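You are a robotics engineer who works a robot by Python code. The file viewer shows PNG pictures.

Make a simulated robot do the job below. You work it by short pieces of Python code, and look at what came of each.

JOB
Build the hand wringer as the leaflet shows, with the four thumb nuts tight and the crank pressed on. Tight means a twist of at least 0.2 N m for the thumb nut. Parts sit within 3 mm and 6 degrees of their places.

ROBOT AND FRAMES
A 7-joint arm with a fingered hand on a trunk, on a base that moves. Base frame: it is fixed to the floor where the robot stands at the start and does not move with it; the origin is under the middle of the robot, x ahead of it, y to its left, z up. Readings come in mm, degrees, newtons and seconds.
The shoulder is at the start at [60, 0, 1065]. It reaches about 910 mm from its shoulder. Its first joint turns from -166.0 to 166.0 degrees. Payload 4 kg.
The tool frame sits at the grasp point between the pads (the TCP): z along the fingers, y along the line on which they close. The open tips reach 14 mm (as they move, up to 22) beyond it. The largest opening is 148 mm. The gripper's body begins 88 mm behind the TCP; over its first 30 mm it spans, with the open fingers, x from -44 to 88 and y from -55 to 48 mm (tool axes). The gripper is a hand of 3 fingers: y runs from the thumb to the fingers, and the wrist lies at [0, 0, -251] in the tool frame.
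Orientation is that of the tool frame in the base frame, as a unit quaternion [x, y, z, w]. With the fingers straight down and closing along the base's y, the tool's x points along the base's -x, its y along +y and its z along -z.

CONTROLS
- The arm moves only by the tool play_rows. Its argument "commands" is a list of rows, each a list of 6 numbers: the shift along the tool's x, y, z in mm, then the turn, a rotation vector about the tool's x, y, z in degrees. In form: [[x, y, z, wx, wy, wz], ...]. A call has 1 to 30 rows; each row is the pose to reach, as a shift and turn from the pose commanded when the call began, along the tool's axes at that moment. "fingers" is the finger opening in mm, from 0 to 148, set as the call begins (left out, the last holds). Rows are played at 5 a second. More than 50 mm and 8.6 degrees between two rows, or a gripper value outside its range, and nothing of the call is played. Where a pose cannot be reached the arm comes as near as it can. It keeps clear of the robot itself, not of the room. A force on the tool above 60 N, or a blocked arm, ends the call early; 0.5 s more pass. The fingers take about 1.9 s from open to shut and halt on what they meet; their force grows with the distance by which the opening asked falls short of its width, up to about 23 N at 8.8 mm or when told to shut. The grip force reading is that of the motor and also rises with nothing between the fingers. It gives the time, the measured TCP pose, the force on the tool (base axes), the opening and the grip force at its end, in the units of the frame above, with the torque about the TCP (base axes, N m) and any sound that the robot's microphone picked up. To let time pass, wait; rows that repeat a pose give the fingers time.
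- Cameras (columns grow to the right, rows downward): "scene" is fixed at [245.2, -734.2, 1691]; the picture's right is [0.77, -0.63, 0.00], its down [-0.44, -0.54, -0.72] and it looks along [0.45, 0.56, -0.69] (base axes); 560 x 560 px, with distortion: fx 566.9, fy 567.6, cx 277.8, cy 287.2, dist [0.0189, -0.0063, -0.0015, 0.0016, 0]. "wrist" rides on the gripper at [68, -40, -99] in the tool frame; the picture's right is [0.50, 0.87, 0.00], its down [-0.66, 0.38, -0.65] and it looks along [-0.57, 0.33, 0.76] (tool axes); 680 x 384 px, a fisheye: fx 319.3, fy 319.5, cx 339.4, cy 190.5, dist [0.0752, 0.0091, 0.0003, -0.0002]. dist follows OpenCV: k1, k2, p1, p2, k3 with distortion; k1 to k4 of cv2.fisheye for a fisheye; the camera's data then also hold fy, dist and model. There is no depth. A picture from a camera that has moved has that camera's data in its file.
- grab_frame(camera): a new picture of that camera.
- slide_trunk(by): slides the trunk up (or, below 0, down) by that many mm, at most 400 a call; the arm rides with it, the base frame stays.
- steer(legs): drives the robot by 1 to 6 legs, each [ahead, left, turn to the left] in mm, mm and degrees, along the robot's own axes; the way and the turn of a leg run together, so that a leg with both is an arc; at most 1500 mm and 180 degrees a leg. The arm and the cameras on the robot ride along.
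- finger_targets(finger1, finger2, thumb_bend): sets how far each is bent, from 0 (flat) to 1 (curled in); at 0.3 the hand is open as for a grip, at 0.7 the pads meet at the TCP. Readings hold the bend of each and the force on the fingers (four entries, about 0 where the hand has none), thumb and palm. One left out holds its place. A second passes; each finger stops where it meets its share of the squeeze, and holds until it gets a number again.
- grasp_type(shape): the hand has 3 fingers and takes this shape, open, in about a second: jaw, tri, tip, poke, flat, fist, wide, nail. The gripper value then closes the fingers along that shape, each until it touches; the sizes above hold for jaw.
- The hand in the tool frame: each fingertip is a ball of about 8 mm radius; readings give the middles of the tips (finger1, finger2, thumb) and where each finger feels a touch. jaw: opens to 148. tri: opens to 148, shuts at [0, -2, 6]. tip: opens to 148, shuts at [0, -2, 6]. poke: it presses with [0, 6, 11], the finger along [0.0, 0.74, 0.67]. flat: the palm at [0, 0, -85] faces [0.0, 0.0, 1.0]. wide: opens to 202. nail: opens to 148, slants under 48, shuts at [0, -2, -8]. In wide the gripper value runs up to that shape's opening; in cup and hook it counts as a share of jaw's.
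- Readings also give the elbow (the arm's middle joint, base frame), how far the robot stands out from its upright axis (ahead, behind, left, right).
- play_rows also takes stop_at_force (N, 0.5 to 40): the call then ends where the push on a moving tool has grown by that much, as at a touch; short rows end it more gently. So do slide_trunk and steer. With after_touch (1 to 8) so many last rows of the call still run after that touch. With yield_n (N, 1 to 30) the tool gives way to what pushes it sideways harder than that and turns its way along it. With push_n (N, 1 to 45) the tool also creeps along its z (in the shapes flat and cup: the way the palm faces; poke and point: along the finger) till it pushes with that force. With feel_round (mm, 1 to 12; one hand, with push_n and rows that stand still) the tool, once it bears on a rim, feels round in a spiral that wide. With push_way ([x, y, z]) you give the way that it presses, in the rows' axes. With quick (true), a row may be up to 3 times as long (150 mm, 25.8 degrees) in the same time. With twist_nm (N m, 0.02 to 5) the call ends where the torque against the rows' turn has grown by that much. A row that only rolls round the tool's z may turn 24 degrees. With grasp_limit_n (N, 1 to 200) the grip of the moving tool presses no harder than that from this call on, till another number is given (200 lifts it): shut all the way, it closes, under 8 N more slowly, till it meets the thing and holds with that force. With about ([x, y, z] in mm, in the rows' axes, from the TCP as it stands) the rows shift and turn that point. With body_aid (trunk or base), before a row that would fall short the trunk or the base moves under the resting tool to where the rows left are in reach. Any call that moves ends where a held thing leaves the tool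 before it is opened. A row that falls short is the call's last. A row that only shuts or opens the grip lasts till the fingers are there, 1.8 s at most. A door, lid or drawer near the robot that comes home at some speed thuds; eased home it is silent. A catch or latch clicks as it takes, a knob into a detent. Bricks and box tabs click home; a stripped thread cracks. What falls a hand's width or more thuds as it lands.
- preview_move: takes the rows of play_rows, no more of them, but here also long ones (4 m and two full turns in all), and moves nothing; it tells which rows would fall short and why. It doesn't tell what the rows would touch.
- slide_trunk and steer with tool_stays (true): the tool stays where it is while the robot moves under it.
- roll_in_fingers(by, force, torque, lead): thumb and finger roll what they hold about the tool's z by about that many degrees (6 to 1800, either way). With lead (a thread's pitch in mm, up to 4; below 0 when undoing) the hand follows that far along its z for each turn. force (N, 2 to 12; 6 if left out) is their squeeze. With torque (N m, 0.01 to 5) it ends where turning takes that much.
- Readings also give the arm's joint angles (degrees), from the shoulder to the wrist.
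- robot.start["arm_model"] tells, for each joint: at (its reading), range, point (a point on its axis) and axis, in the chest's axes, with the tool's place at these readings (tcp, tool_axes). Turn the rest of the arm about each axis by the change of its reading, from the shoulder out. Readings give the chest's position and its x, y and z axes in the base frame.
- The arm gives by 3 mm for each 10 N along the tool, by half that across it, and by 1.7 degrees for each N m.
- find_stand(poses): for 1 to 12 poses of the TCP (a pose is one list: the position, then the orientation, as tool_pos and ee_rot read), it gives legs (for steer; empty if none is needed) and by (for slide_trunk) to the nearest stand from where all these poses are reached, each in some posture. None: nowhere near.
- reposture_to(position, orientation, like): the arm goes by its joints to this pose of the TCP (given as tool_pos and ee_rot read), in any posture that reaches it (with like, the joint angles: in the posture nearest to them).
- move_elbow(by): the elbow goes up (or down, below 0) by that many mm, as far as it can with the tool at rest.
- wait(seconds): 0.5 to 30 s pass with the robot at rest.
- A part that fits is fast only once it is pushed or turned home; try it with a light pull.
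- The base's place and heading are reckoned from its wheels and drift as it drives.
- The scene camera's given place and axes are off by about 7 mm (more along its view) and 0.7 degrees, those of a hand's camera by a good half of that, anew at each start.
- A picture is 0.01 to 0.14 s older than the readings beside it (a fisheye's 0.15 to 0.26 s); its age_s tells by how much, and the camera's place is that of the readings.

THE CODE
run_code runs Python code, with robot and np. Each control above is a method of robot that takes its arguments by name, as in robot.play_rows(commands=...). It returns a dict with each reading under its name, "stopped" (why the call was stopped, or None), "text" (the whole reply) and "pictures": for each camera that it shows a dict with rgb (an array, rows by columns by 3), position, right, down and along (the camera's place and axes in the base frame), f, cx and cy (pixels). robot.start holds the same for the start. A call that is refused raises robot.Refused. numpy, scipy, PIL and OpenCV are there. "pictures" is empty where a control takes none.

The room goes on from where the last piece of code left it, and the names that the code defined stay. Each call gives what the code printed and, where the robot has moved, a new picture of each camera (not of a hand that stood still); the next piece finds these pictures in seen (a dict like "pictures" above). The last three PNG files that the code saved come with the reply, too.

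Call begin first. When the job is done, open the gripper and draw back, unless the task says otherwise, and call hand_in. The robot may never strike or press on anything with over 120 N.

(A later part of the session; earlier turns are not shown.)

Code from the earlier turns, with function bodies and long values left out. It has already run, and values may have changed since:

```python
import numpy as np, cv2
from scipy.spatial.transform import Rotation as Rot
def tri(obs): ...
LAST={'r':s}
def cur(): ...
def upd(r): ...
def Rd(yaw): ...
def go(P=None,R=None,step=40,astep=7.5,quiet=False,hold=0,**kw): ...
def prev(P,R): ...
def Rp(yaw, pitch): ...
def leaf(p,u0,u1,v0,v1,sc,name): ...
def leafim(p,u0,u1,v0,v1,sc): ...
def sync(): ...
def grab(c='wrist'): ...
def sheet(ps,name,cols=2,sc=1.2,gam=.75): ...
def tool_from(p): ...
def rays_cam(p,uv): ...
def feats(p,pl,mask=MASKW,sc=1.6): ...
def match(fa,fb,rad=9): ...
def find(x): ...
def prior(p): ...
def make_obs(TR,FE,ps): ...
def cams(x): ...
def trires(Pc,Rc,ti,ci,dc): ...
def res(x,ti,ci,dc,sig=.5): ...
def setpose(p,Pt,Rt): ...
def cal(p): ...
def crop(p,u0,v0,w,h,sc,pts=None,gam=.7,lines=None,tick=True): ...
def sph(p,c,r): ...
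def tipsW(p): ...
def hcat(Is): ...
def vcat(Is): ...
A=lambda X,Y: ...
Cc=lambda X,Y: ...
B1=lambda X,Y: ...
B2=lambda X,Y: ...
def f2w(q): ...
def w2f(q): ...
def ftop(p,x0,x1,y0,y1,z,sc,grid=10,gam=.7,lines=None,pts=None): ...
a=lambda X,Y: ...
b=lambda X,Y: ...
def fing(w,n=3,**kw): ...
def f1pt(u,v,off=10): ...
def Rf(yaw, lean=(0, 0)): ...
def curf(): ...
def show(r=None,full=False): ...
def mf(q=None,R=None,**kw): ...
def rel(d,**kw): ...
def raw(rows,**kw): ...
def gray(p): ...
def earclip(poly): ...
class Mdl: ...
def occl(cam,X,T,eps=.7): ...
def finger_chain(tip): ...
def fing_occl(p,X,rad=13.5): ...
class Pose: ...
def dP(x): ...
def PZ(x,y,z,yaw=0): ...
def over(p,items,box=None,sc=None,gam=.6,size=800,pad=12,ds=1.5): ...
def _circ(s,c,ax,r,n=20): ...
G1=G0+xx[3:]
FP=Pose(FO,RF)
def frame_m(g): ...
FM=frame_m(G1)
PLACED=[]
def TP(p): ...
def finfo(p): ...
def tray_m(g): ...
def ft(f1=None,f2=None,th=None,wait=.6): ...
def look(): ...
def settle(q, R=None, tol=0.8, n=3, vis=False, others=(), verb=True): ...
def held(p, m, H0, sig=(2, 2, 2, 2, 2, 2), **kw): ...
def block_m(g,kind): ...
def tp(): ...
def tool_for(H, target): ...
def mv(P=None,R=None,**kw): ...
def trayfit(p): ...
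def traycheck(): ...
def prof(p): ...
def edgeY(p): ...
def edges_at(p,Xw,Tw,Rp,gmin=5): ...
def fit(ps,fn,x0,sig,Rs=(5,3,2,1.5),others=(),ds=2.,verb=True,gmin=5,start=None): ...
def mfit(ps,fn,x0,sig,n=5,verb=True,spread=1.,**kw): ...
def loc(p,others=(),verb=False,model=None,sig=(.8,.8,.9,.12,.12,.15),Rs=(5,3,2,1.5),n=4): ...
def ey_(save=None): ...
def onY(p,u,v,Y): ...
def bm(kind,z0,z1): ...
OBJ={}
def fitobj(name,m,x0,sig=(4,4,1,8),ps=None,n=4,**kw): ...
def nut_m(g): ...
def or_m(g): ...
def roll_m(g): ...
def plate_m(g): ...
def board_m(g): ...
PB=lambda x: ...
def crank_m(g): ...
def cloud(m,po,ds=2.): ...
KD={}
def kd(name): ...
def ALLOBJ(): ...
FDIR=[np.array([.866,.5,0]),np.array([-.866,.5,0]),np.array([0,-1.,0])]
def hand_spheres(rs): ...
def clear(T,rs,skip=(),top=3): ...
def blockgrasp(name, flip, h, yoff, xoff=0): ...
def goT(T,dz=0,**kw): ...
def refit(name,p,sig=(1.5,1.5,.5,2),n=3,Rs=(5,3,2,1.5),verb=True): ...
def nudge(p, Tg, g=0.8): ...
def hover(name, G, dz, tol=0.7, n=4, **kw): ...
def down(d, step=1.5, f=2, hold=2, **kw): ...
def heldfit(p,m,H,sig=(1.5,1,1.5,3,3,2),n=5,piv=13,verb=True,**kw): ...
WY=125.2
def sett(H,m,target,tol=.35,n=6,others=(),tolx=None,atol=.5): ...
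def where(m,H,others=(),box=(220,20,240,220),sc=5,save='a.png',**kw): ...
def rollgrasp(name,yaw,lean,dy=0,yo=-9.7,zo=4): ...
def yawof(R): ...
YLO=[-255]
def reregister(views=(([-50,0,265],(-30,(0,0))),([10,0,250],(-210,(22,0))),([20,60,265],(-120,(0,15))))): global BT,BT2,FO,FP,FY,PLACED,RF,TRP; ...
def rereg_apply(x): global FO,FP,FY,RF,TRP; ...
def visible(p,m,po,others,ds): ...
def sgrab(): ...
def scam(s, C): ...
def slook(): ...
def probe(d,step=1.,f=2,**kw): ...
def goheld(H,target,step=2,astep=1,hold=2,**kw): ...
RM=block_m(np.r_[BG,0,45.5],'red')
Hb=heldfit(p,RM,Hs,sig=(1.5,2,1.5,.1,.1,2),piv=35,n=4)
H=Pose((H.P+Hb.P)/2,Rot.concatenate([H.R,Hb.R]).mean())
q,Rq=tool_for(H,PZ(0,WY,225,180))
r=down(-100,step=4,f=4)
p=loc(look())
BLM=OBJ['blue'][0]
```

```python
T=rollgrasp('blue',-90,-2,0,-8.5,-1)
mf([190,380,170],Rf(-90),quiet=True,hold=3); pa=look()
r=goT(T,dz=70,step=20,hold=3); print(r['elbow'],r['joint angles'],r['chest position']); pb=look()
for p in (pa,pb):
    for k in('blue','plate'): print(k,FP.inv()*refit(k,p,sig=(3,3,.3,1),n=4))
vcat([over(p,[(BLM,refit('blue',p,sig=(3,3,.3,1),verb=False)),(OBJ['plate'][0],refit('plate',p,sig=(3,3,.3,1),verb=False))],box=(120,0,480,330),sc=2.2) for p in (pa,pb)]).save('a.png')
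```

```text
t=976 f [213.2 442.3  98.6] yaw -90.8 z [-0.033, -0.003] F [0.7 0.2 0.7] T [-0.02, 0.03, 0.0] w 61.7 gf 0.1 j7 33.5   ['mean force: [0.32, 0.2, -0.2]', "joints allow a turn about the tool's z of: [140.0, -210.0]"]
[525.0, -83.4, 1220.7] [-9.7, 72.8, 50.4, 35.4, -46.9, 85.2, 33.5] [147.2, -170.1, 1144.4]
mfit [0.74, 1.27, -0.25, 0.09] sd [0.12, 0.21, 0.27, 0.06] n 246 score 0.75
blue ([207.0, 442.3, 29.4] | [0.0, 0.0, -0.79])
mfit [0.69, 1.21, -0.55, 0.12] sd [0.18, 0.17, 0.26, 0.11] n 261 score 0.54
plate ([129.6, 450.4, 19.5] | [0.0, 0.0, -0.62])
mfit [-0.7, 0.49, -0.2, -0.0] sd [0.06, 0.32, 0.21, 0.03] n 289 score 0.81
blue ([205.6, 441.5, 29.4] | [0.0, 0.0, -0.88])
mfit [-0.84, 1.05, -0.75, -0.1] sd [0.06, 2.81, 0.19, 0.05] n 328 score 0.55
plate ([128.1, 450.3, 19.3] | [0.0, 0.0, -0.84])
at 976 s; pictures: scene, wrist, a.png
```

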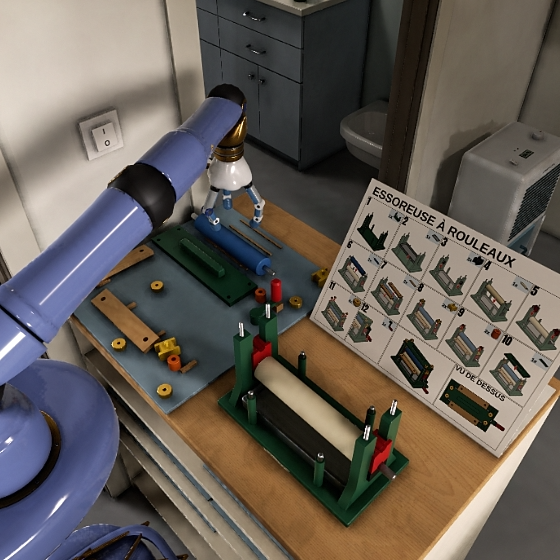

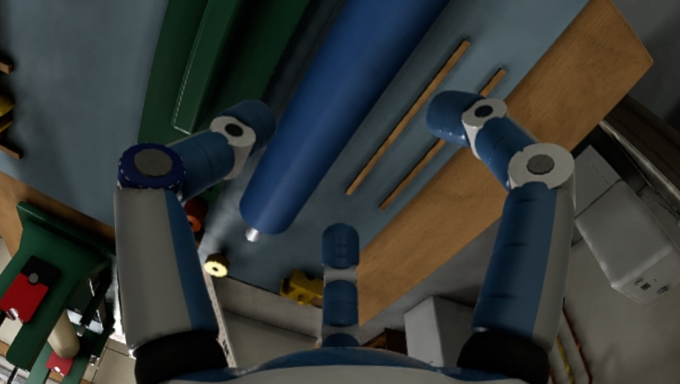

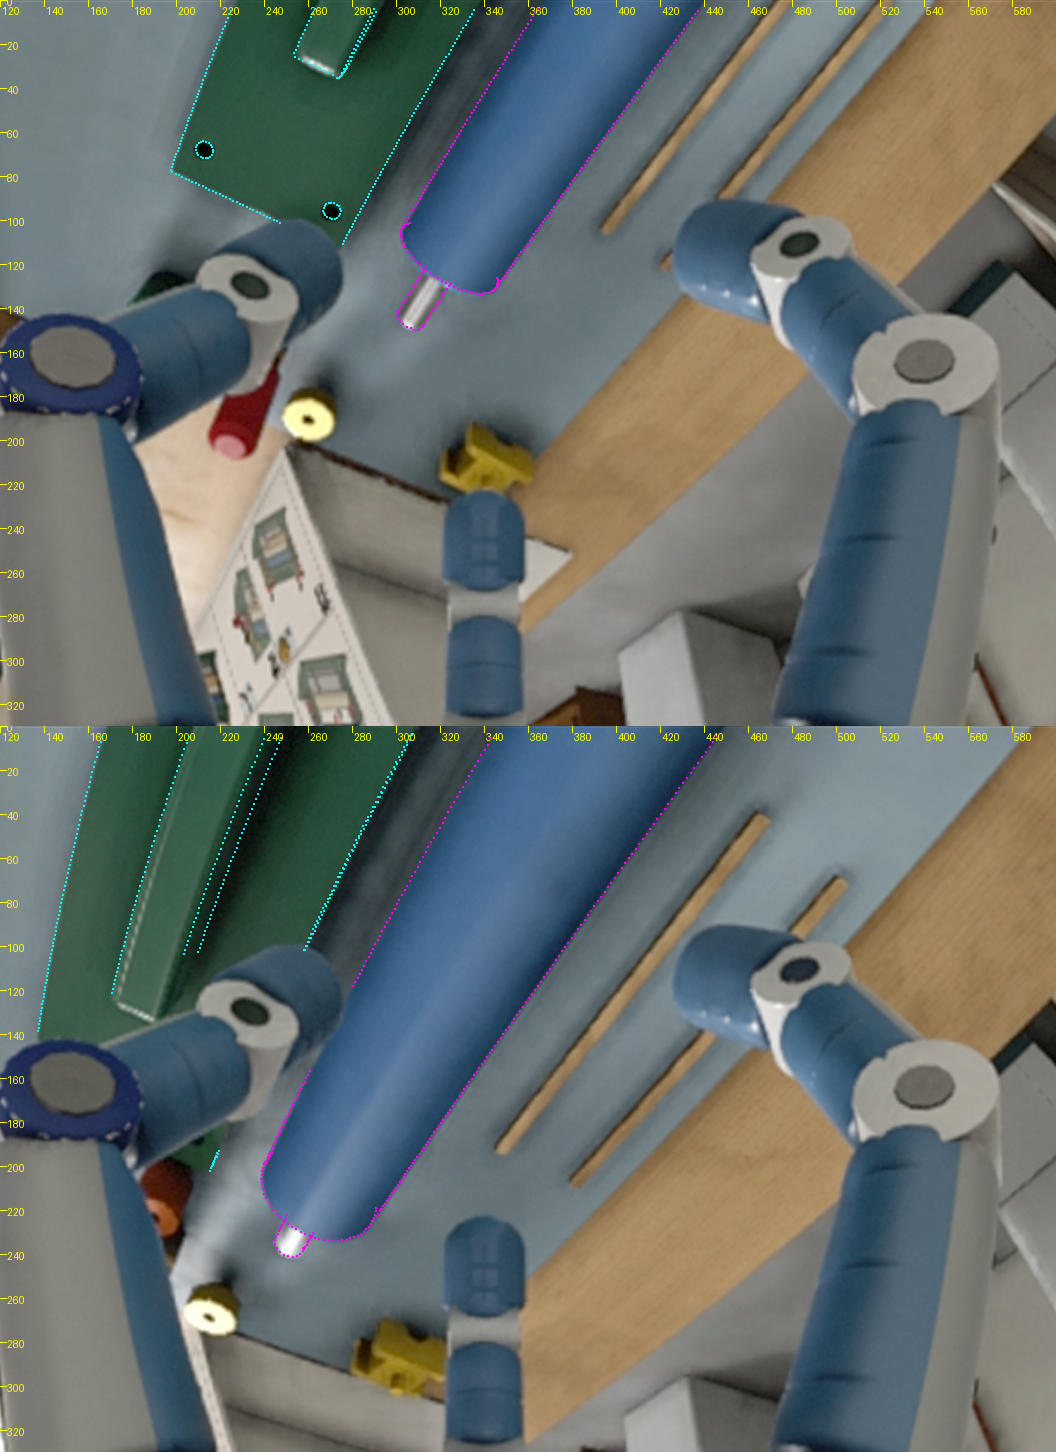

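```python
OBJ['blue']=(BLM,refit('blue',pb,sig=(3,3,.3,1),n=4))
ft(.465,.465,None,wait=0)
GB=OBJ['blue'][1].inv()*rollgrasp('blue',-90,-2,0,-7.7,-1)
goT(OBJ['blue'][1]*GB,dz=34,step=4,hold=2,quiet=True)
p,po,e=hover('blue',GB,30,tol=.6,sig=(1.5,.7,.3,.5)); OBJ['blue']=(BLM,po)
r=down(20,step=1.5,f=3); p=look(); po=refit('blue',p,sig=(1.5,.7,.3,.5)); print(TP(p).inv()*po, LAST['r']['finger forces'],LAST['r']['fingertips'])
over(p,[(BLM,po)],box=(120,0,480,330),sc=2.2).save('a.png')
```

```text
mfit [-0.7, 0.49, -0.2, -0.0] sd [0.06, 0.32, 0.21, 0.03] n 289 score 0.81
tips [[45.2, 26.3, 5.8], [-45.3, 25.1, 5.7], [0.2, -38.6, 5.9]] ff [0.1, 0.1, 0.0, 0.0, 0.0, 0.1] None 
hover 1 err [-0.2  0.1 -0.4] [-0.1 -0.   0.3] thing ([205.5, 441.2, 29.3] | [0.0, 0.0, -0.77]) score 0.82
t=984 f [213.7 440.   40.1] yaw -90.5 z [-0.038, 0.0] F [0.6 0.2 0.1] T [-0.02, -0.02, 0.0] w 64.5 gf 0.1 j7 33.6   ['mean force: [-0.22, 0.2, 0.1]', "joints allow a turn about the tool's z of: [140.0, -210.0]"]
mfit [0.07, -0.39, 0.79, -0.05] sd [0.05, 0.46, 0.13, 0.04] n 233 score 0.74
([0.3, -7.6, 10.2] | [179.97, 2.11, 90.28]) [0.0, 0.1, 0.1, 0.0, 0.1, 0.0] [[45.2, 26.3, 5.8], [-45.3, 25.1, 5.7], [0.2, -38.6, 5.9]]
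at 984 s; pictures: scene, wrist, a.png
```

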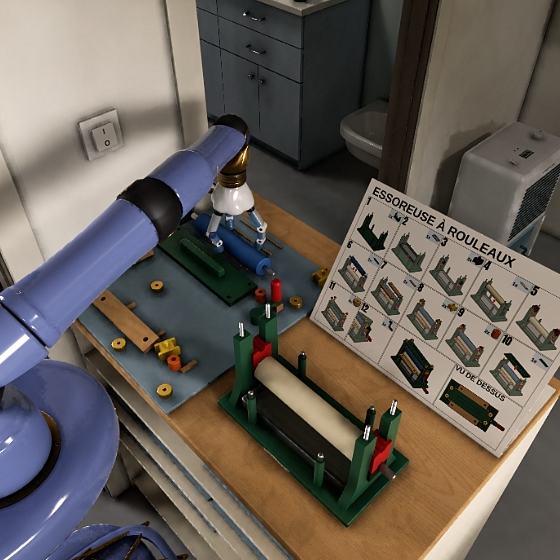

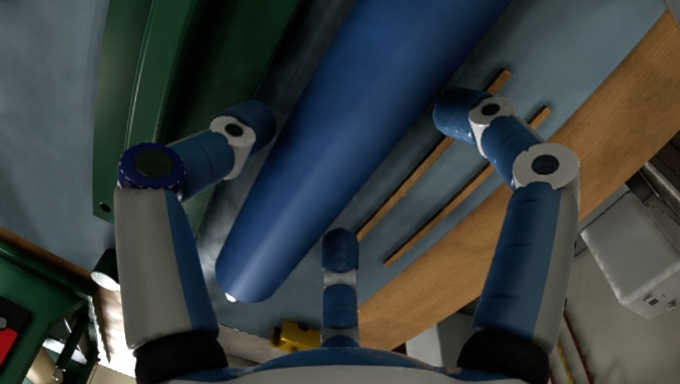

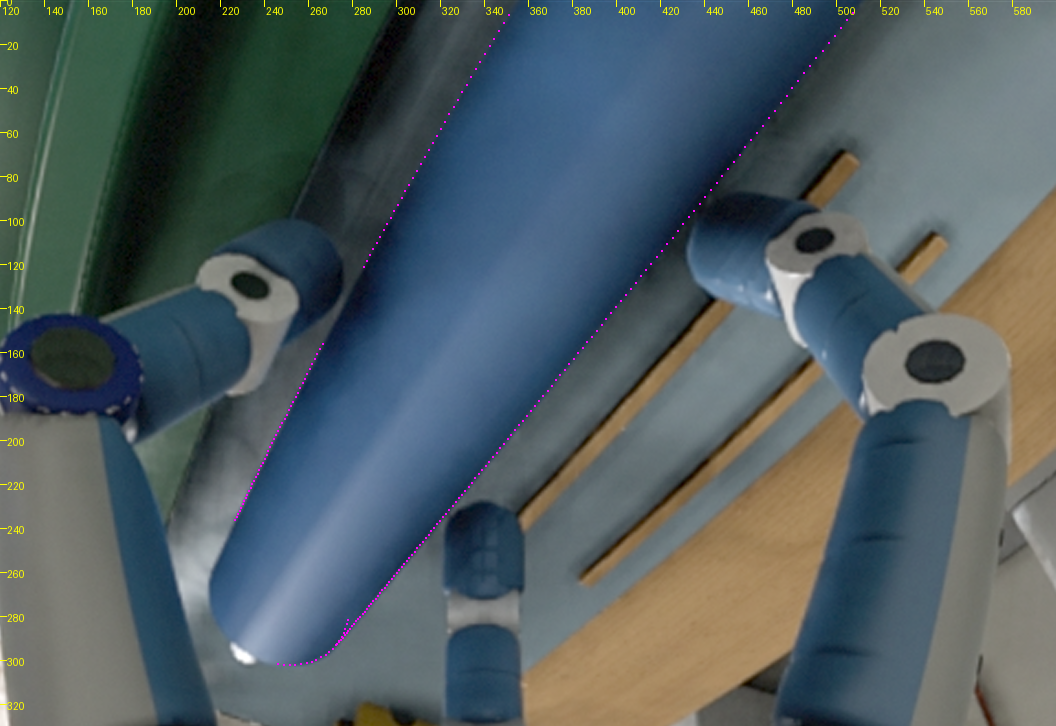

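```python
OBJ['blue']=(BLM,po)
r=down(11.5,step=.8,f=4); p=look(); po=refit('blue',p,sig=(1.5,.7,.6,.5)); H0=TP(p).inv()*po; print(H0, LAST['r']['finger forces'],LAST['r']['fingertips'],LAST['r'].get('touch'))
```

```text
t=988 f [213.3 440.2  28.4] yaw -90.5 z [-0.038, 0.0] F [-0.6  0.5 -0.4] T [0.0, -0.02, -0.03] w 64.5 gf 0.2 j7 33.6   ['mean force: [0.72, -0.21, 0.08]', "joints allow a turn about the tool's z of: [140.0, -210.0]"]
mfit [0.06, 0.13, -0.78, 0.04] sd [0.05, 0.54, 0.13, 0.03] n 227 score 0.65
([0.0, -8.3, -1.1] | [-180.0, 2.14, 90.27]) [0.1, 0.0, 0.1, 0.0, 0.0, 0.0] [[45.2, 26.3, 5.8], [-45.3, 25.1, 5.7], [0.2, -38.6, 5.9]] None
at 988 s; pictures: scene, wrist
```

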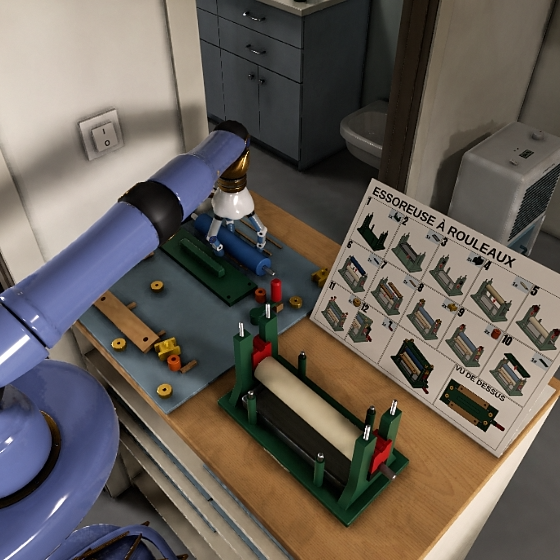

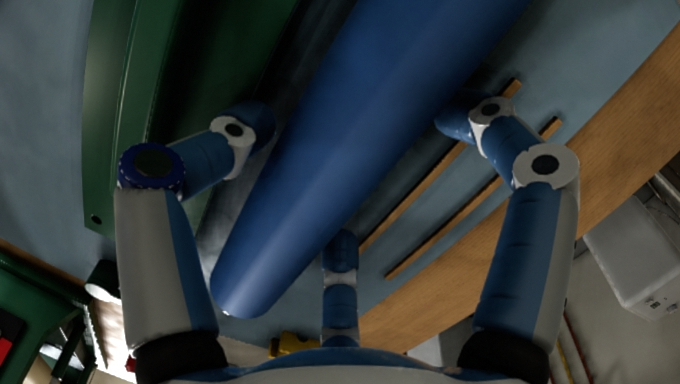

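```python
ft(.51,.51,None,wait=0)
ft(.58,.58,.68)
r=down(-12,step=1,f=None); r=upd(robot.wait(seconds=1)); show(); print(r['fingertips'],r['finger forces'])
p=look(); H=heldfit(p,BLM,Pose([0,-10,-1],H0.R),sig=(1.5,1.5,2,1.5,.1,1.5),piv=0); print(H,FP.inv()*TP(p)*H)
over(p,[(BLM,TP(p)*H)],box=(120,0,480,330),sc=2.2).save('a.png')
```

```text
tips [[36.9, 21.9, 6.4], [-37.5, 22.5, 5.8], [0.2, -38.6, 5.9]] ff [0.0, 0.0, 0.0, 0.0, 0.1, 0.1] None 
tips [[27.0, 15.7, 5.9], [-27.3, 15.9, 4.8], [0.0, -34.5, 12.5]] ff [7.1, 6.6, 0.0, 0.0, 14.7, 0.0] [[26.4, 10.7, 4.3], [-26.7, 11.2, 3.8], [-0.1, -29.7, 6.2]] 
t=993 f [215.3 441.8  38.7] yaw -90.6 z [-0.035, 0.003] F [-0.5 -0.4 -5.2] T [0.0, -0.07, 0.01] w 42.9 gf 13.7 j7 33.4   ['mean force: [-0.47, -0.33, -6.26]', 'touch: [[27.2, 11.3, 4.2], [-27.6, 12.0, 3.7], [0.2, -31.5, 5.8]]', "joints allow a turn about the tool's z of: [140.0, -210.0]"]
t=994 f [215.3 441.8  38.6] yaw -90.6 z [-0.035, 0.003] F [ 0.4 -1.  -6. ] T [-0.01, -0.07, 0.02] w 42.9 gf 14.0 j7 33.4   ['mean force: [0.08, 0.06, -6.26]', 'touch: [[27.2, 10.4, 4.9], [-27.2, 11.1, 4.3], [-0.1, -31.0, 6.3]]']
[[27.0, 15.7, 5.9], [-26.9, 17.0, 5.1], [0.0, -34.5, 12.5]] [7.4, 7.3, 0.1, 0.0, 14.4, 0.0]
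mfit [0.27, 0.3, -0.29, -0.05, -0.0, 0.23] sd [0.05, 0.78, 0.13, 0.15, 0.1, 0.07] n 270 score 0.79
([0.3, -9.7, -0.7] | [179.94, 2.14, 90.04]) ([205.4, 441.6, 39.9] | [-0.01, -0.13, -0.62])
at 994 s; pictures: scene, wrist, a.png
```

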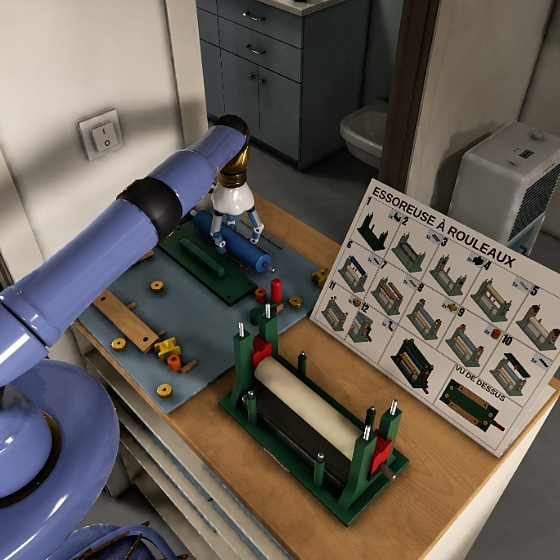

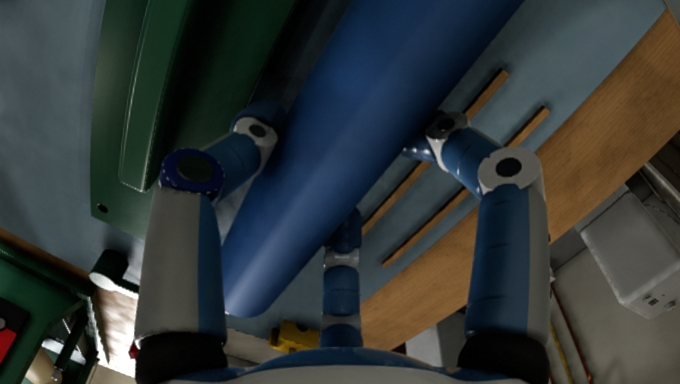

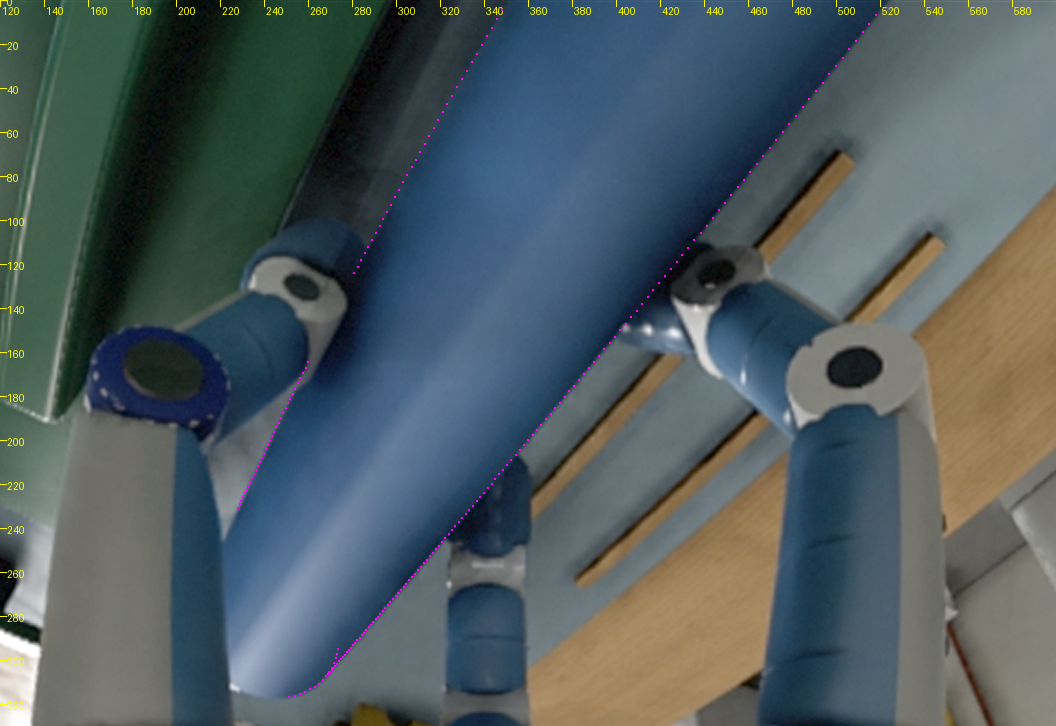

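```python
del OBJ['blue']; KD.clear()
H=H*Pose([0,0,0],Rot.from_euler('y',2.14,degrees=True)); print(H)
down(-70,step=4,f=None)
mf([160,390,190],Rf(-90),step=12,quiet=True)
mf([70,300,268],Rf(-90),step=15,quiet=True)
q,Rq=tool_for(H,PZ(0,0,265)); r=mf(q,Rq,step=20,hold=2); print(r['elbow'],r['fingertips'])
goheld(H,PZ(0,0,200),step=8,hold=3)
p=look(); H2=heldfit(p,BLM,H,sig=(1.5,.5,1.5,1.5,.1,1.5),piv=0); print(H2); H=H2
p=where(BLM,H,box=(140,0,420,330),sc=2.2,save='a.png'); s=slook(); over(s,[(BLM,TP(p)*H),(FM,FP)],box=(220,270,200,200),sc=5).save('b.png')
```

```text
([0.3, -9.7, -0.7] | [179.94, 0.0, 90.05])
t=999 f [214.2 440.8 110.2] yaw -90.6 z [-0.035, 0.003] F [-0.2 -1.2 -6.1] T [0.0, -0.06, 0.03] w 42.8 gf 14.3 j7 31.8   ['mean force: [-0.06, 0.07, -6.22]', 'touch: [[27.4, 11.2, 4.3], [-26.4, 11.3, 4.4], [1.0, -32.0, 6.2]]', "joints allow a turn about the tool's z of: [140.0, -210.0]"]
t=1008 f [ 11.3  -1.1 265.7] yaw -89.9 z [0.002, 0.007] F [-0.4  0.3 -6. ] T [-0.03, -0.08, 0.01] w 42.1 gf 15.3 j7 -3.0   ['mean force: [-0.29, -0.28, -5.87]', 'touch: [[25.4, 11.2, 4.1], [-24.7, 11.4, 4.2], [0.1, -30.8, 4.9]]', "joints allow a turn about the tool's z of: [200.0, -190.0]"]
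[302.7, -358.5, 1413.3] [[26.5, 16.0, 4.5], [-25.8, 17.3, 5.4], [0.0, -34.5, 12.5]]
mfit [-0.13, 0.15, -0.17, -0.4, 0.0, 0.47] sd [0.05, 0.44, 0.11, 0.12, 0.1, 0.06] n 266 score 0.82
([0.4, -9.9, -0.6] | [179.54, -0.0, 89.58])
held at ([-1.5, -0.9, 197.9] | [-0.73, 0.27, 0.59]) [-0.4, -1.0, -0.5, -0.0, 0.0, 0.1]
at 1011 s; pictures: scene, wrist, a.png, b.png
```

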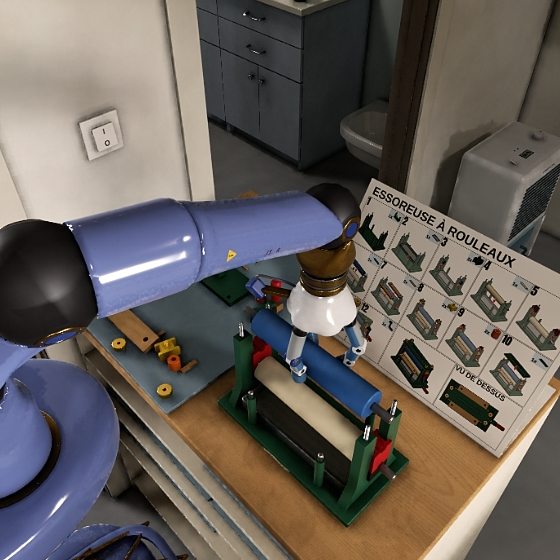

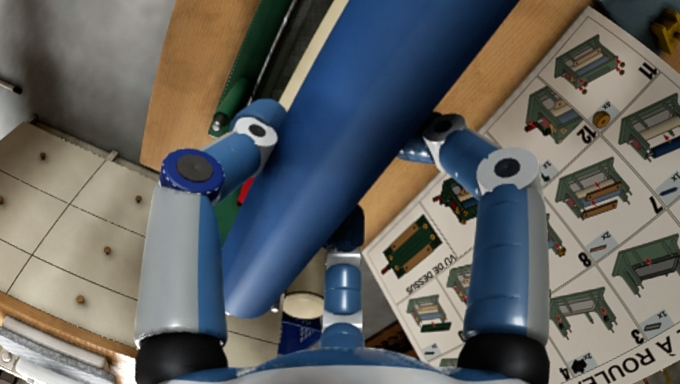

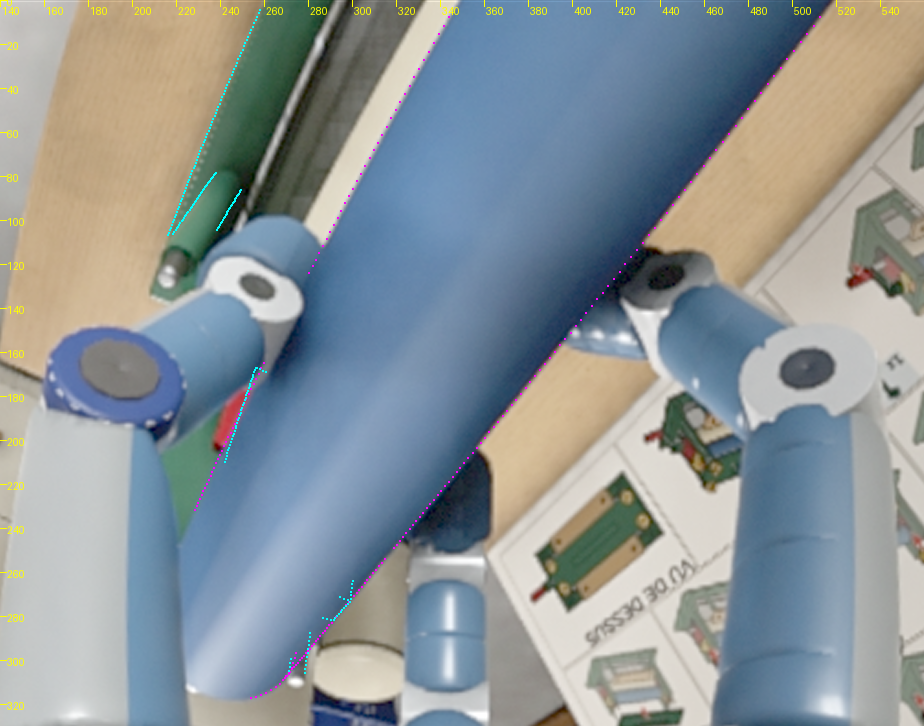

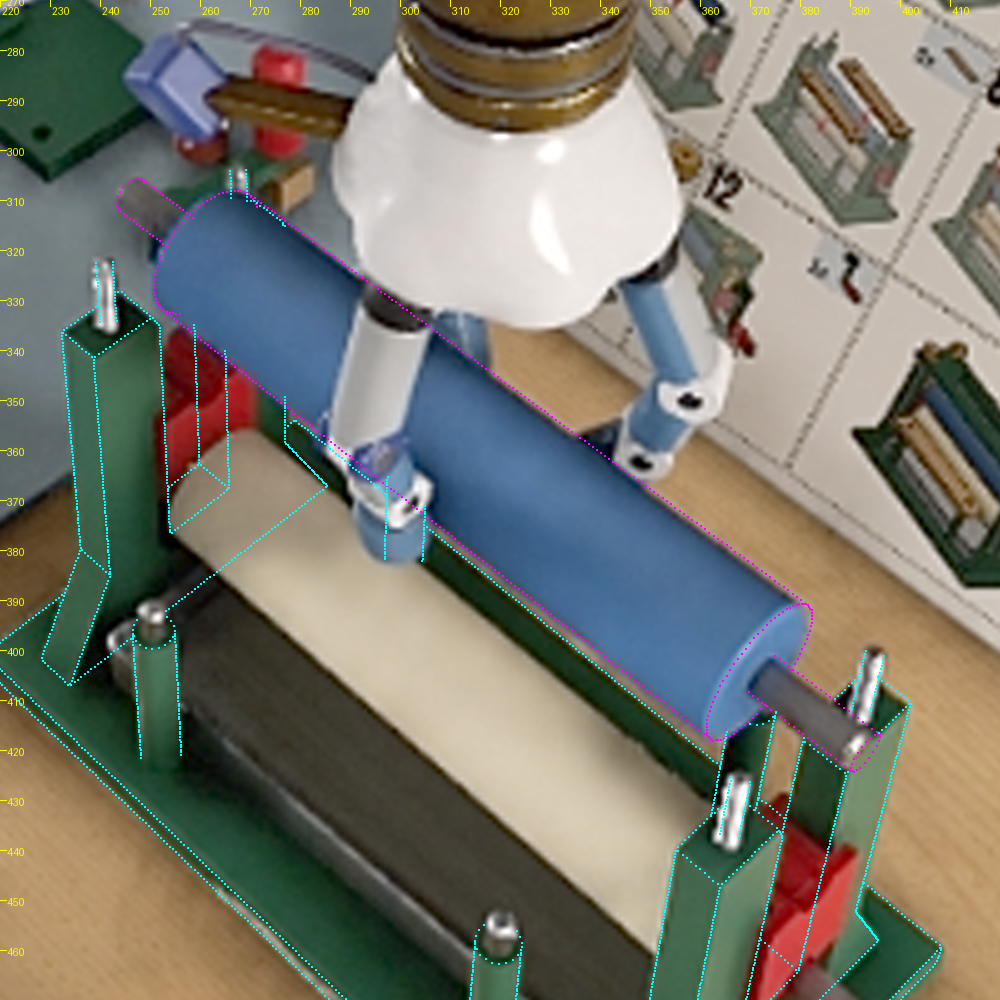

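```python
def sfit(m,po,sig=(1,3,.7,.3,.01,.3),others=None):
    s=slook(); x=mfit([s],lambda x:(m,po*dP(x)),np.zeros(6),sig,n=4,Rs=(2.5,2,1.5),ds=1.5,others=[(FM,FP)]+PLACED if others is None else others); print('scene',FP.inv()*po*dP(x)); return s,po*dP(x)
s,po=sfit(BLM,TP(p)*H)
goheld(H,PZ(0.5,0,190),step=2,astep=.4); 
down(36,step=3,f=3)
p=where(BLM,H,save=None); print('raw',FP.inv()*TP(look())*H); s,po=sfit(BLM,TP(p)*H)
over(s,[(BLM,po),(FM,FP)],box=(220,290,200,200),sc=5).save('b.png')
```

```text
mfit [-0.32, 0.97, -0.12, -0.01, -0.0, -0.18] sd [0.35, 0.3, 0.55, 0.15, 0.01, 0.1] n 521 score 0.76
scene ([-1.8, 0.0, 197.8] | [-0.74, 0.27, 0.41])
t=1015 f [ 11.2  -0.4 152.9] yaw -90.4 z [0.004, 0.004] F [-0.2  0.4 -5.6] T [0.01, -0.05, -0.02] w 41.6 gf 14.6 j7 4.0   ['mean force: [0.19, 0.28, -6.3]', 'touch: [[24.7, 11.6, 3.9], [-24.5, 10.8, 3.3], [-0.2, -31.3, 5.7]]', "joints allow a turn about the tool's z of: [250.0, -190.0]"]
held at ([1.1, 0.9, 153.2] | [-0.28, -0.1, 0.13]) [-0.3, 0.0, -0.7, -0.0, 0.2, 0.1]
raw ([1.4, 0.8, 153.8] | [-0.26, -0.26, -0.01])
mfit [-0.02, 0.89, 0.01, 0.0, -0.0, -0.31] sd [0.33, 0.3, 0.57, 0.15, 0.01, 0.09] n 510 score 0.77
scene ([1.0, 1.8, 153.2] | [-0.28, -0.1, -0.18])
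at 1015 s; pictures: scene, wrist, b.png
```

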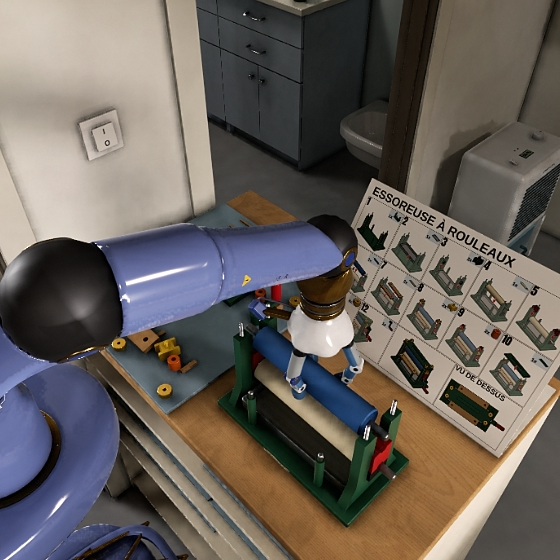

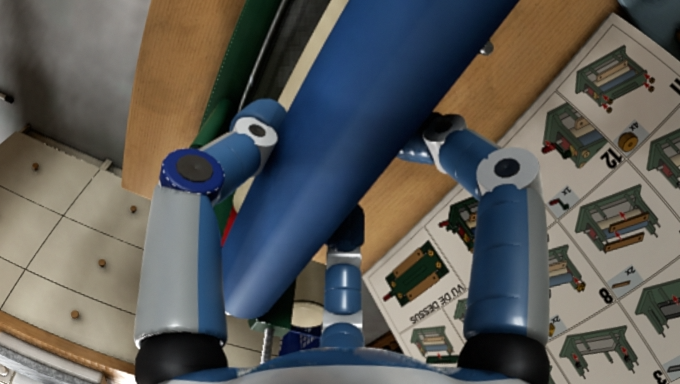

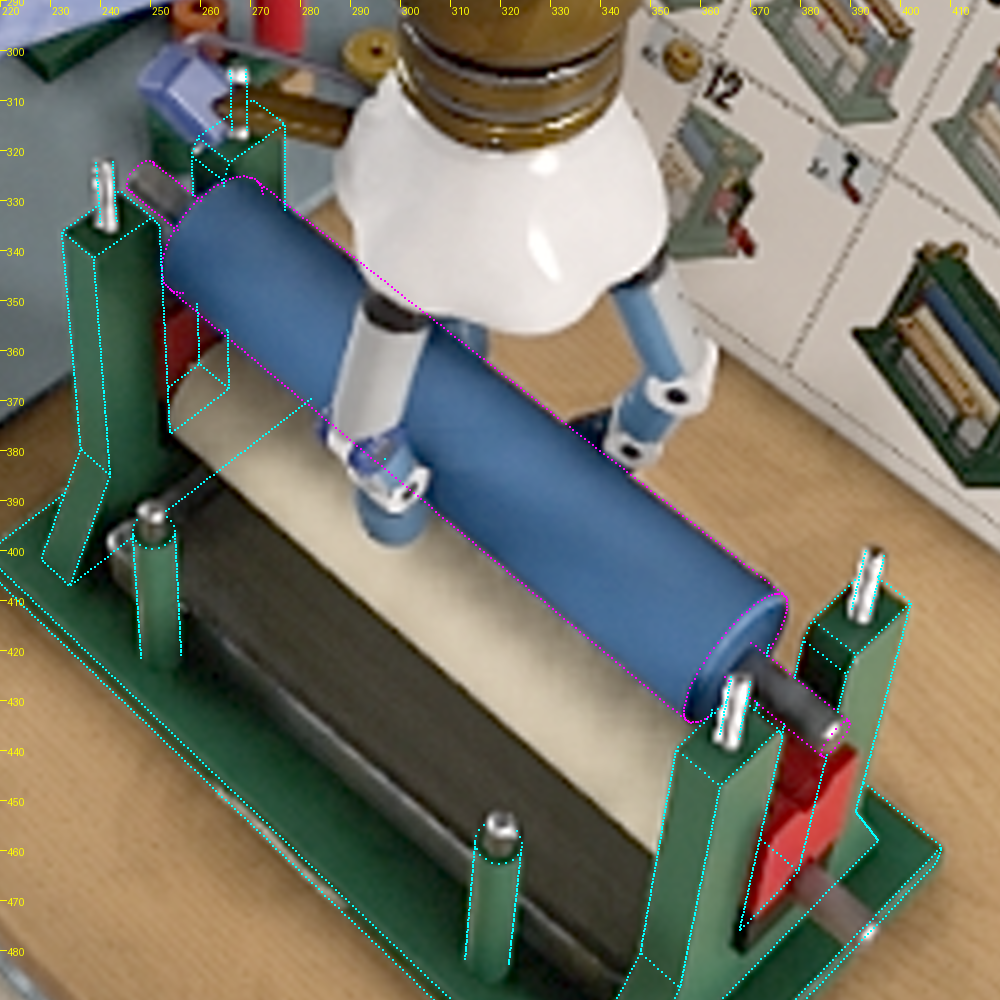

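```python
probe([-1,-1.5,-2],step=.5,f=3); p=where(BLM,H,save=None); s,po=sfit(BLM,TP(p)*H)
r=down(32,step=1.2,f=4); r=upd(robot.wait(seconds=.6)); show(); p=where(BLM,H,save=None); s,po=sfit(BLM,TP(p)*H)
over(s,[(BLM,po),(FM,FP)],box=(220,290,200,200),sc=5).save('b.png')
```

```text
t=1017 f [ 10.1  -1.2 151.2] yaw -90.4 z [0.004, 0.004] F [ 0.   0.  -5.6] T [0.01, -0.07, -0.04] w 41.6 gf 15.1 j7 3.8   ['touch: [[24.8, 10.5, 3.5], [-25.3, 11.3, 3.9], [-0.4, -31.3, 6.3]]', "joints allow a turn about the tool's z of: [250.0, -190.0]"]
held at ([0.6, -1.0, 151.3] | [-0.24, -0.05, 0.14]) [0.1, -0.4, -1.0, -0.0, 0.2, 0.1]
mfit [-0.18, 1.5, -0.31, -0.05, 0.0, -0.22] sd [0.33, 0.3, 0.57, 0.15, 0.01, 0.09] n 504 score 0.74
scene ([0.5, 0.5, 151.0] | [-0.29, -0.06, -0.08])
t=1022 f [ 10.3  -1.5 124.4] yaw -90.4 z [0.004, 0.004] F [-0.9 -1.3 -3.1] T [-0.01, -0.05, -0.03] w 41.5 gf 15.0 j7 6.1 | stop: stopped in row 25: the force on the tool changed by as much as was asked; the commanded pose now lies on the row's line, as far along as the tool got ['touch: [[25.3, 10.6, 4.4], [-24.2, 10.9, 4.0], [0.3, -31.3, 5.2]]', "joints allow a turn about the tool's z of: [250.0, -190.0]", "stopped in row 25: the force on the tool changed by as much as was asked; the commanded pose now lies on the row's line, as far along as the tool got"]
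t=1023 f [ 10.8  -1.1 124.7] yaw -90.4 z [0.004, 0.004] F [-0.1  0.  -5.1] T [0.0, -0.05, -0.02] w 41.6 gf 15.7 j7 6.2   ['mean force: [-0.73, -0.55, -4.43]', 'touch: [[25.2, 10.2, 4.1], [-24.4, 11.4, 4.1], [-0.4, -30.9, 4.9]]']
held at ([0.9, -1.0, 124.7] | [-0.27, -0.12, 0.11]) [-0.4, -0.9, -0.3, -0.0, 0.1, 0.1]
mfit [0.21, 2.11, -0.41, -0.15, -0.0, -0.4] sd [0.32, 0.31, 0.58, 0.17, 0.01, 0.1] n 441 score 0.73
scene ([1.1, 1.2, 124.3] | [-0.43, -0.12, -0.29])
at 1023 s; pictures: scene, wrist, b.png
```

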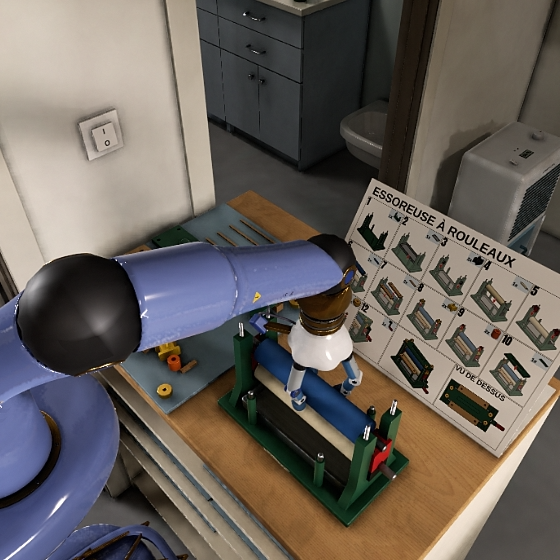

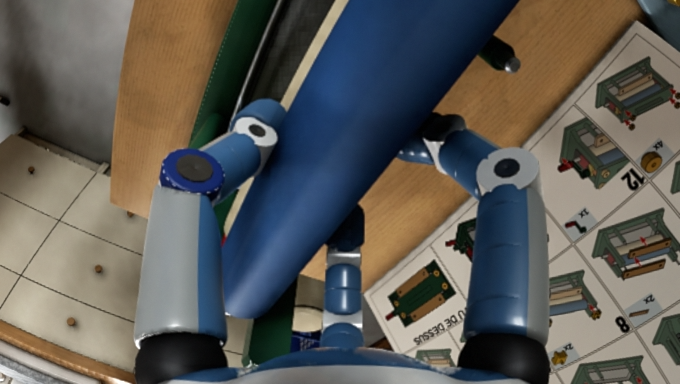

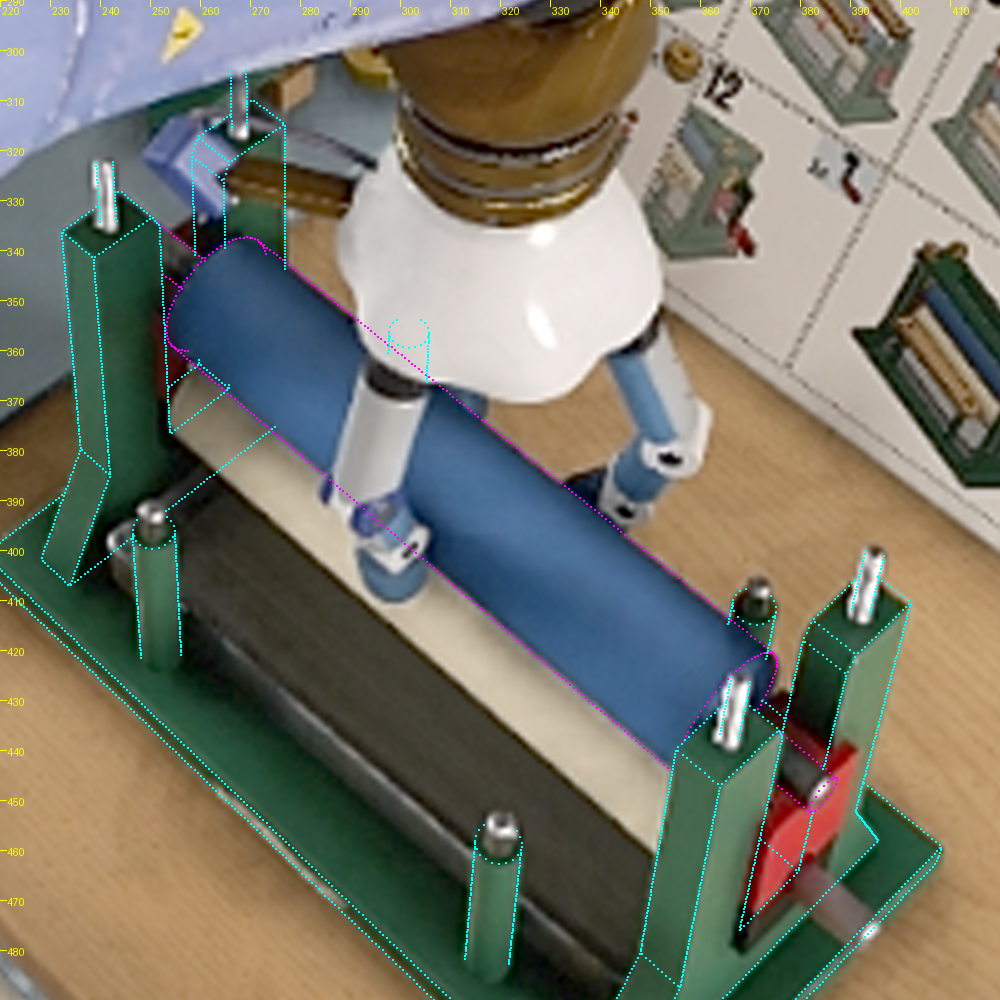

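```python
probe([-.8,-.4,-1.5],step=.5,f=5)
ft(.56,.56,.55); ft(.5,.5,.48)
down(-50,step=4,f=4)
mf([0,0,280],Rf(-90),step=20,quiet=True)
BP=FP*PZ(0,0,124.5); ps=[]
for q,yw,ln in (([0,60,285],-30,(0,0)),([0,-60,285],-210,(0,0))):
    mf(q,Rf(yw,ln),hold=3,quiet=True); ps.append(loc(look(),[(BLM,BP)])); print(finfo(ps[-1]))
x=mfit(ps,lambda x:(BLM,BP*dP(x)),np.zeros(6),[2,3,2,.5,.01,.5],others=[(FM,FP)]+PLACED,ds=1.5); print(FP.inv()*BP*dP(x))
vcat([over(p,[(BLM,BP*dP(x))],box=(80,0,480,220),sc=2.6) for p in ps]).save('a.png')
s,po=sfit(BLM,BP)
```

```text
t=1024 f [  8.7  -2.3 125. ] yaw -90.4 z [0.004, 0.004] F [ 0.7  0.9 -2.8] T [-0.04, -0.08, 0.0] w 41.5 gf 14.5 j7 6.0   ['touch: [[25.6, 11.3, 3.7], [-24.0, 10.4, 3.9], [-0.1, -30.8, 4.6]]', "joints allow a turn about the tool's z of: [250.0, -190.0]"]
tips [[29.1, 16.9, 5.5], [-29.1, 16.7, 6.0], [-0.5, -36.5, 6.2]] ff [1.2, 1.8, 0.0, 0.1, 3.6, 0.0] [[28.7, 10.7, 2.7], [-29.8, 10.8, 2.0], [0.1, -30.7, 2.0]] 
tips [[39.7, 22.9, 5.7], [-39.3, 22.3, 6.7], [0.1, -49.1, 6.0]] ff [0.0, 0.0, 0.0, 0.0, 0.1, 0.0] None 
t=1032 f [  9.9  -0.8 172. ] yaw -90.4 z [0.002, 0.004] F [ 0.6 -0.2 -0.2] T [0.03, 0.04, 0.03] w 67.1 gf 0.2 j7 2.6   ['mean force: [0.42, 0.18, 0.14]', "joints allow a turn about the tool's z of: [200.0, -190.0]"]
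[0.84, 61.38, 284.54] rot [0.09, -0.0, -29.87] corr [-0.1, -0.1, -1.0, -0.1, -0.0, 0.0]
[0.63, -58.02, 284.73] rot [0.08, -0.07, 149.94] corr [-0.8, 0.1, -0.9, 0.0, 0.0, -0.0]
mfit [-0.53, 0.18, 0.35, 0.04, 0.0, 0.05] sd [0.03, 0.08, 0.08, 0.07, 0.01, 0.02] n 899 score 0.73
([-0.5, 0.2, 124.9] | [0.04, -0.0, 0.05])
mfit [-0.45, 0.37, -0.58, -0.18, -0.0, -0.15] sd [0.32, 0.32, 0.58, 0.17, 0.01, 0.1] n 422 score 0.85
scene ([-0.5, 0.4, 123.9] | [-0.18, -0.0, -0.15])
at 1042 s; pictures: scene, wrist, a.png
```

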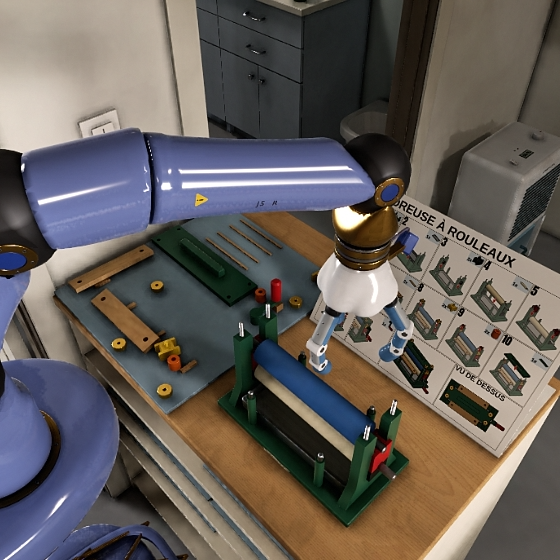

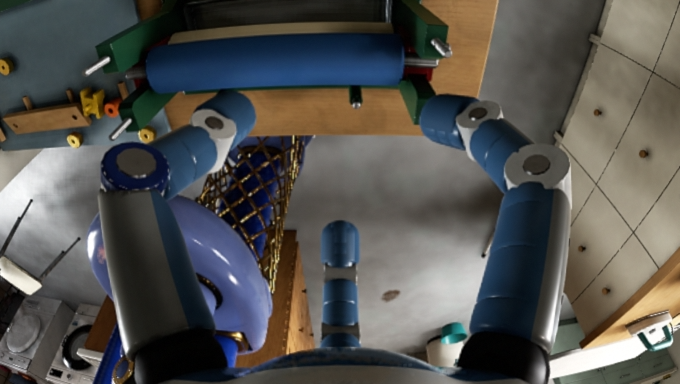

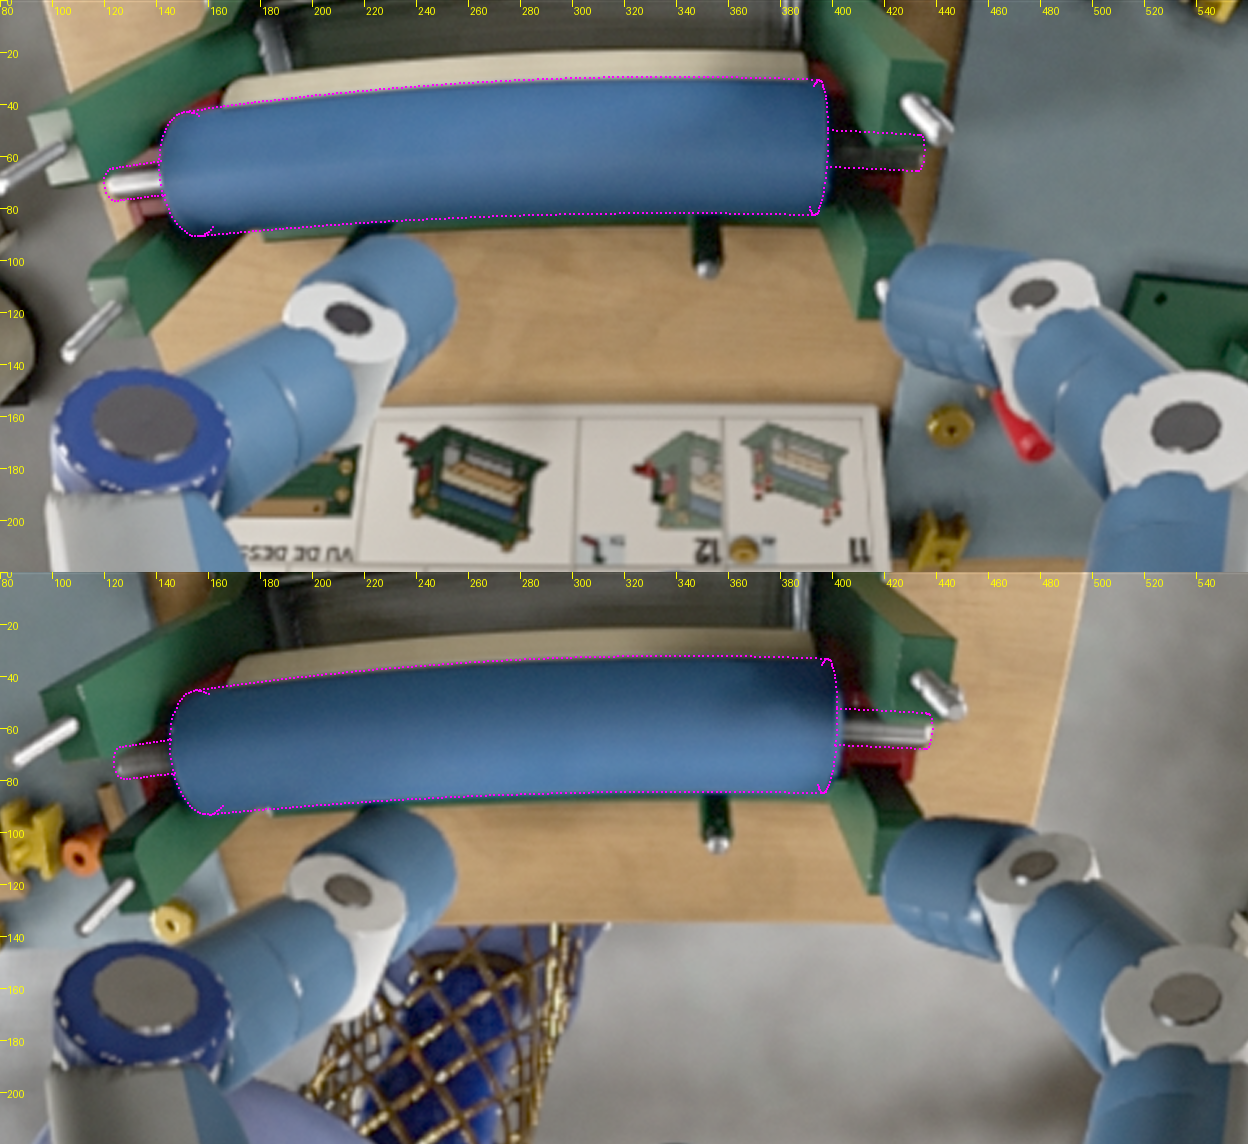

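```python
PLACED.append((BLM,FP*PZ(-.5,.2,124.7)))
for r_ in (8,20,40,60,70,82,96,108):
    print(r_,np.round(np.array(finger_chain(FDIR[2]*r_+[0,0,np.interp(r_,[84,96,108],[6,0,-12])]))[:,1:],1).tolist())
print(G1)
mf([-60,60,300],Rf(-150),quiet=True)
IM=[]
for b in (.3,.25,.2):
    r=ft(b,b,.66,wait=.5); IM.append(crop(slook(),240,200,200,200,3))
hcat(IM).save('a.png')
```

```text
8 [[-36.0, -88.0], [-42.0, -40.4], [-27.5, -13.6], [-8.0, 6.0]]
20 [[-36.0, -88.0], [-50.0, -42.1], [-37.4, -13.8], [-20.0, 6.0]]
40 [[-36.0, -88.0], [-59.7, -44.5], [-52.6, -14.8], [-40.0, 6.0]]
60 [[-36.0, -88.0], [-64.6, -46.4], [-66.0, -16.4], [-60.0, 6.0]]
70 [[-36.0, -88.0], [-65.7, -47.1], [-71.9, -17.1], [-70.0, 6.0]]
82 [[-36.0, -88.0], [-67.0, -48.0], [-79.0, -18.0], [-82.0, 6.0]]
96 [[-36.0, -88.0], [-72.4, -53.1], [-88.7, -25.5], [-96.0, 0.0]]
108 [[-36.0, -88.0], [-77.0, -57.5], [-97.0, -32.0], [-108.0, -12.0]]
[ 74.7 148.   13.  125.2  15.1  13.8  40.8 168.7  54.5   2.9   6.6  56.4  61.9  85.7   6.7]
tips [[69.2, 40.8, 6.3], [-69.8, 40.1, 6.2], [1.2, -14.8, 6.5]] ff [0.1, 0.0, 0.0, 0.0, 0.0, 0.0] None 
tips [[75.8, 43.6, 3.5], [-76.0, 44.2, 3.6], [1.2, -14.8, 6.5]] ff [0.0, 0.1, 0.0, 0.1, 0.0, 0.1] None 
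tips [[81.5, 47.4, 0.3], [-80.5, 47.5, 0.9], [-0.2, -13.3, 4.4]] ff [0.0, 0.0, 0.0, 0.1, 0.0, 0.0] None
at 1050 s; pictures: scene, wrist, a.png
```

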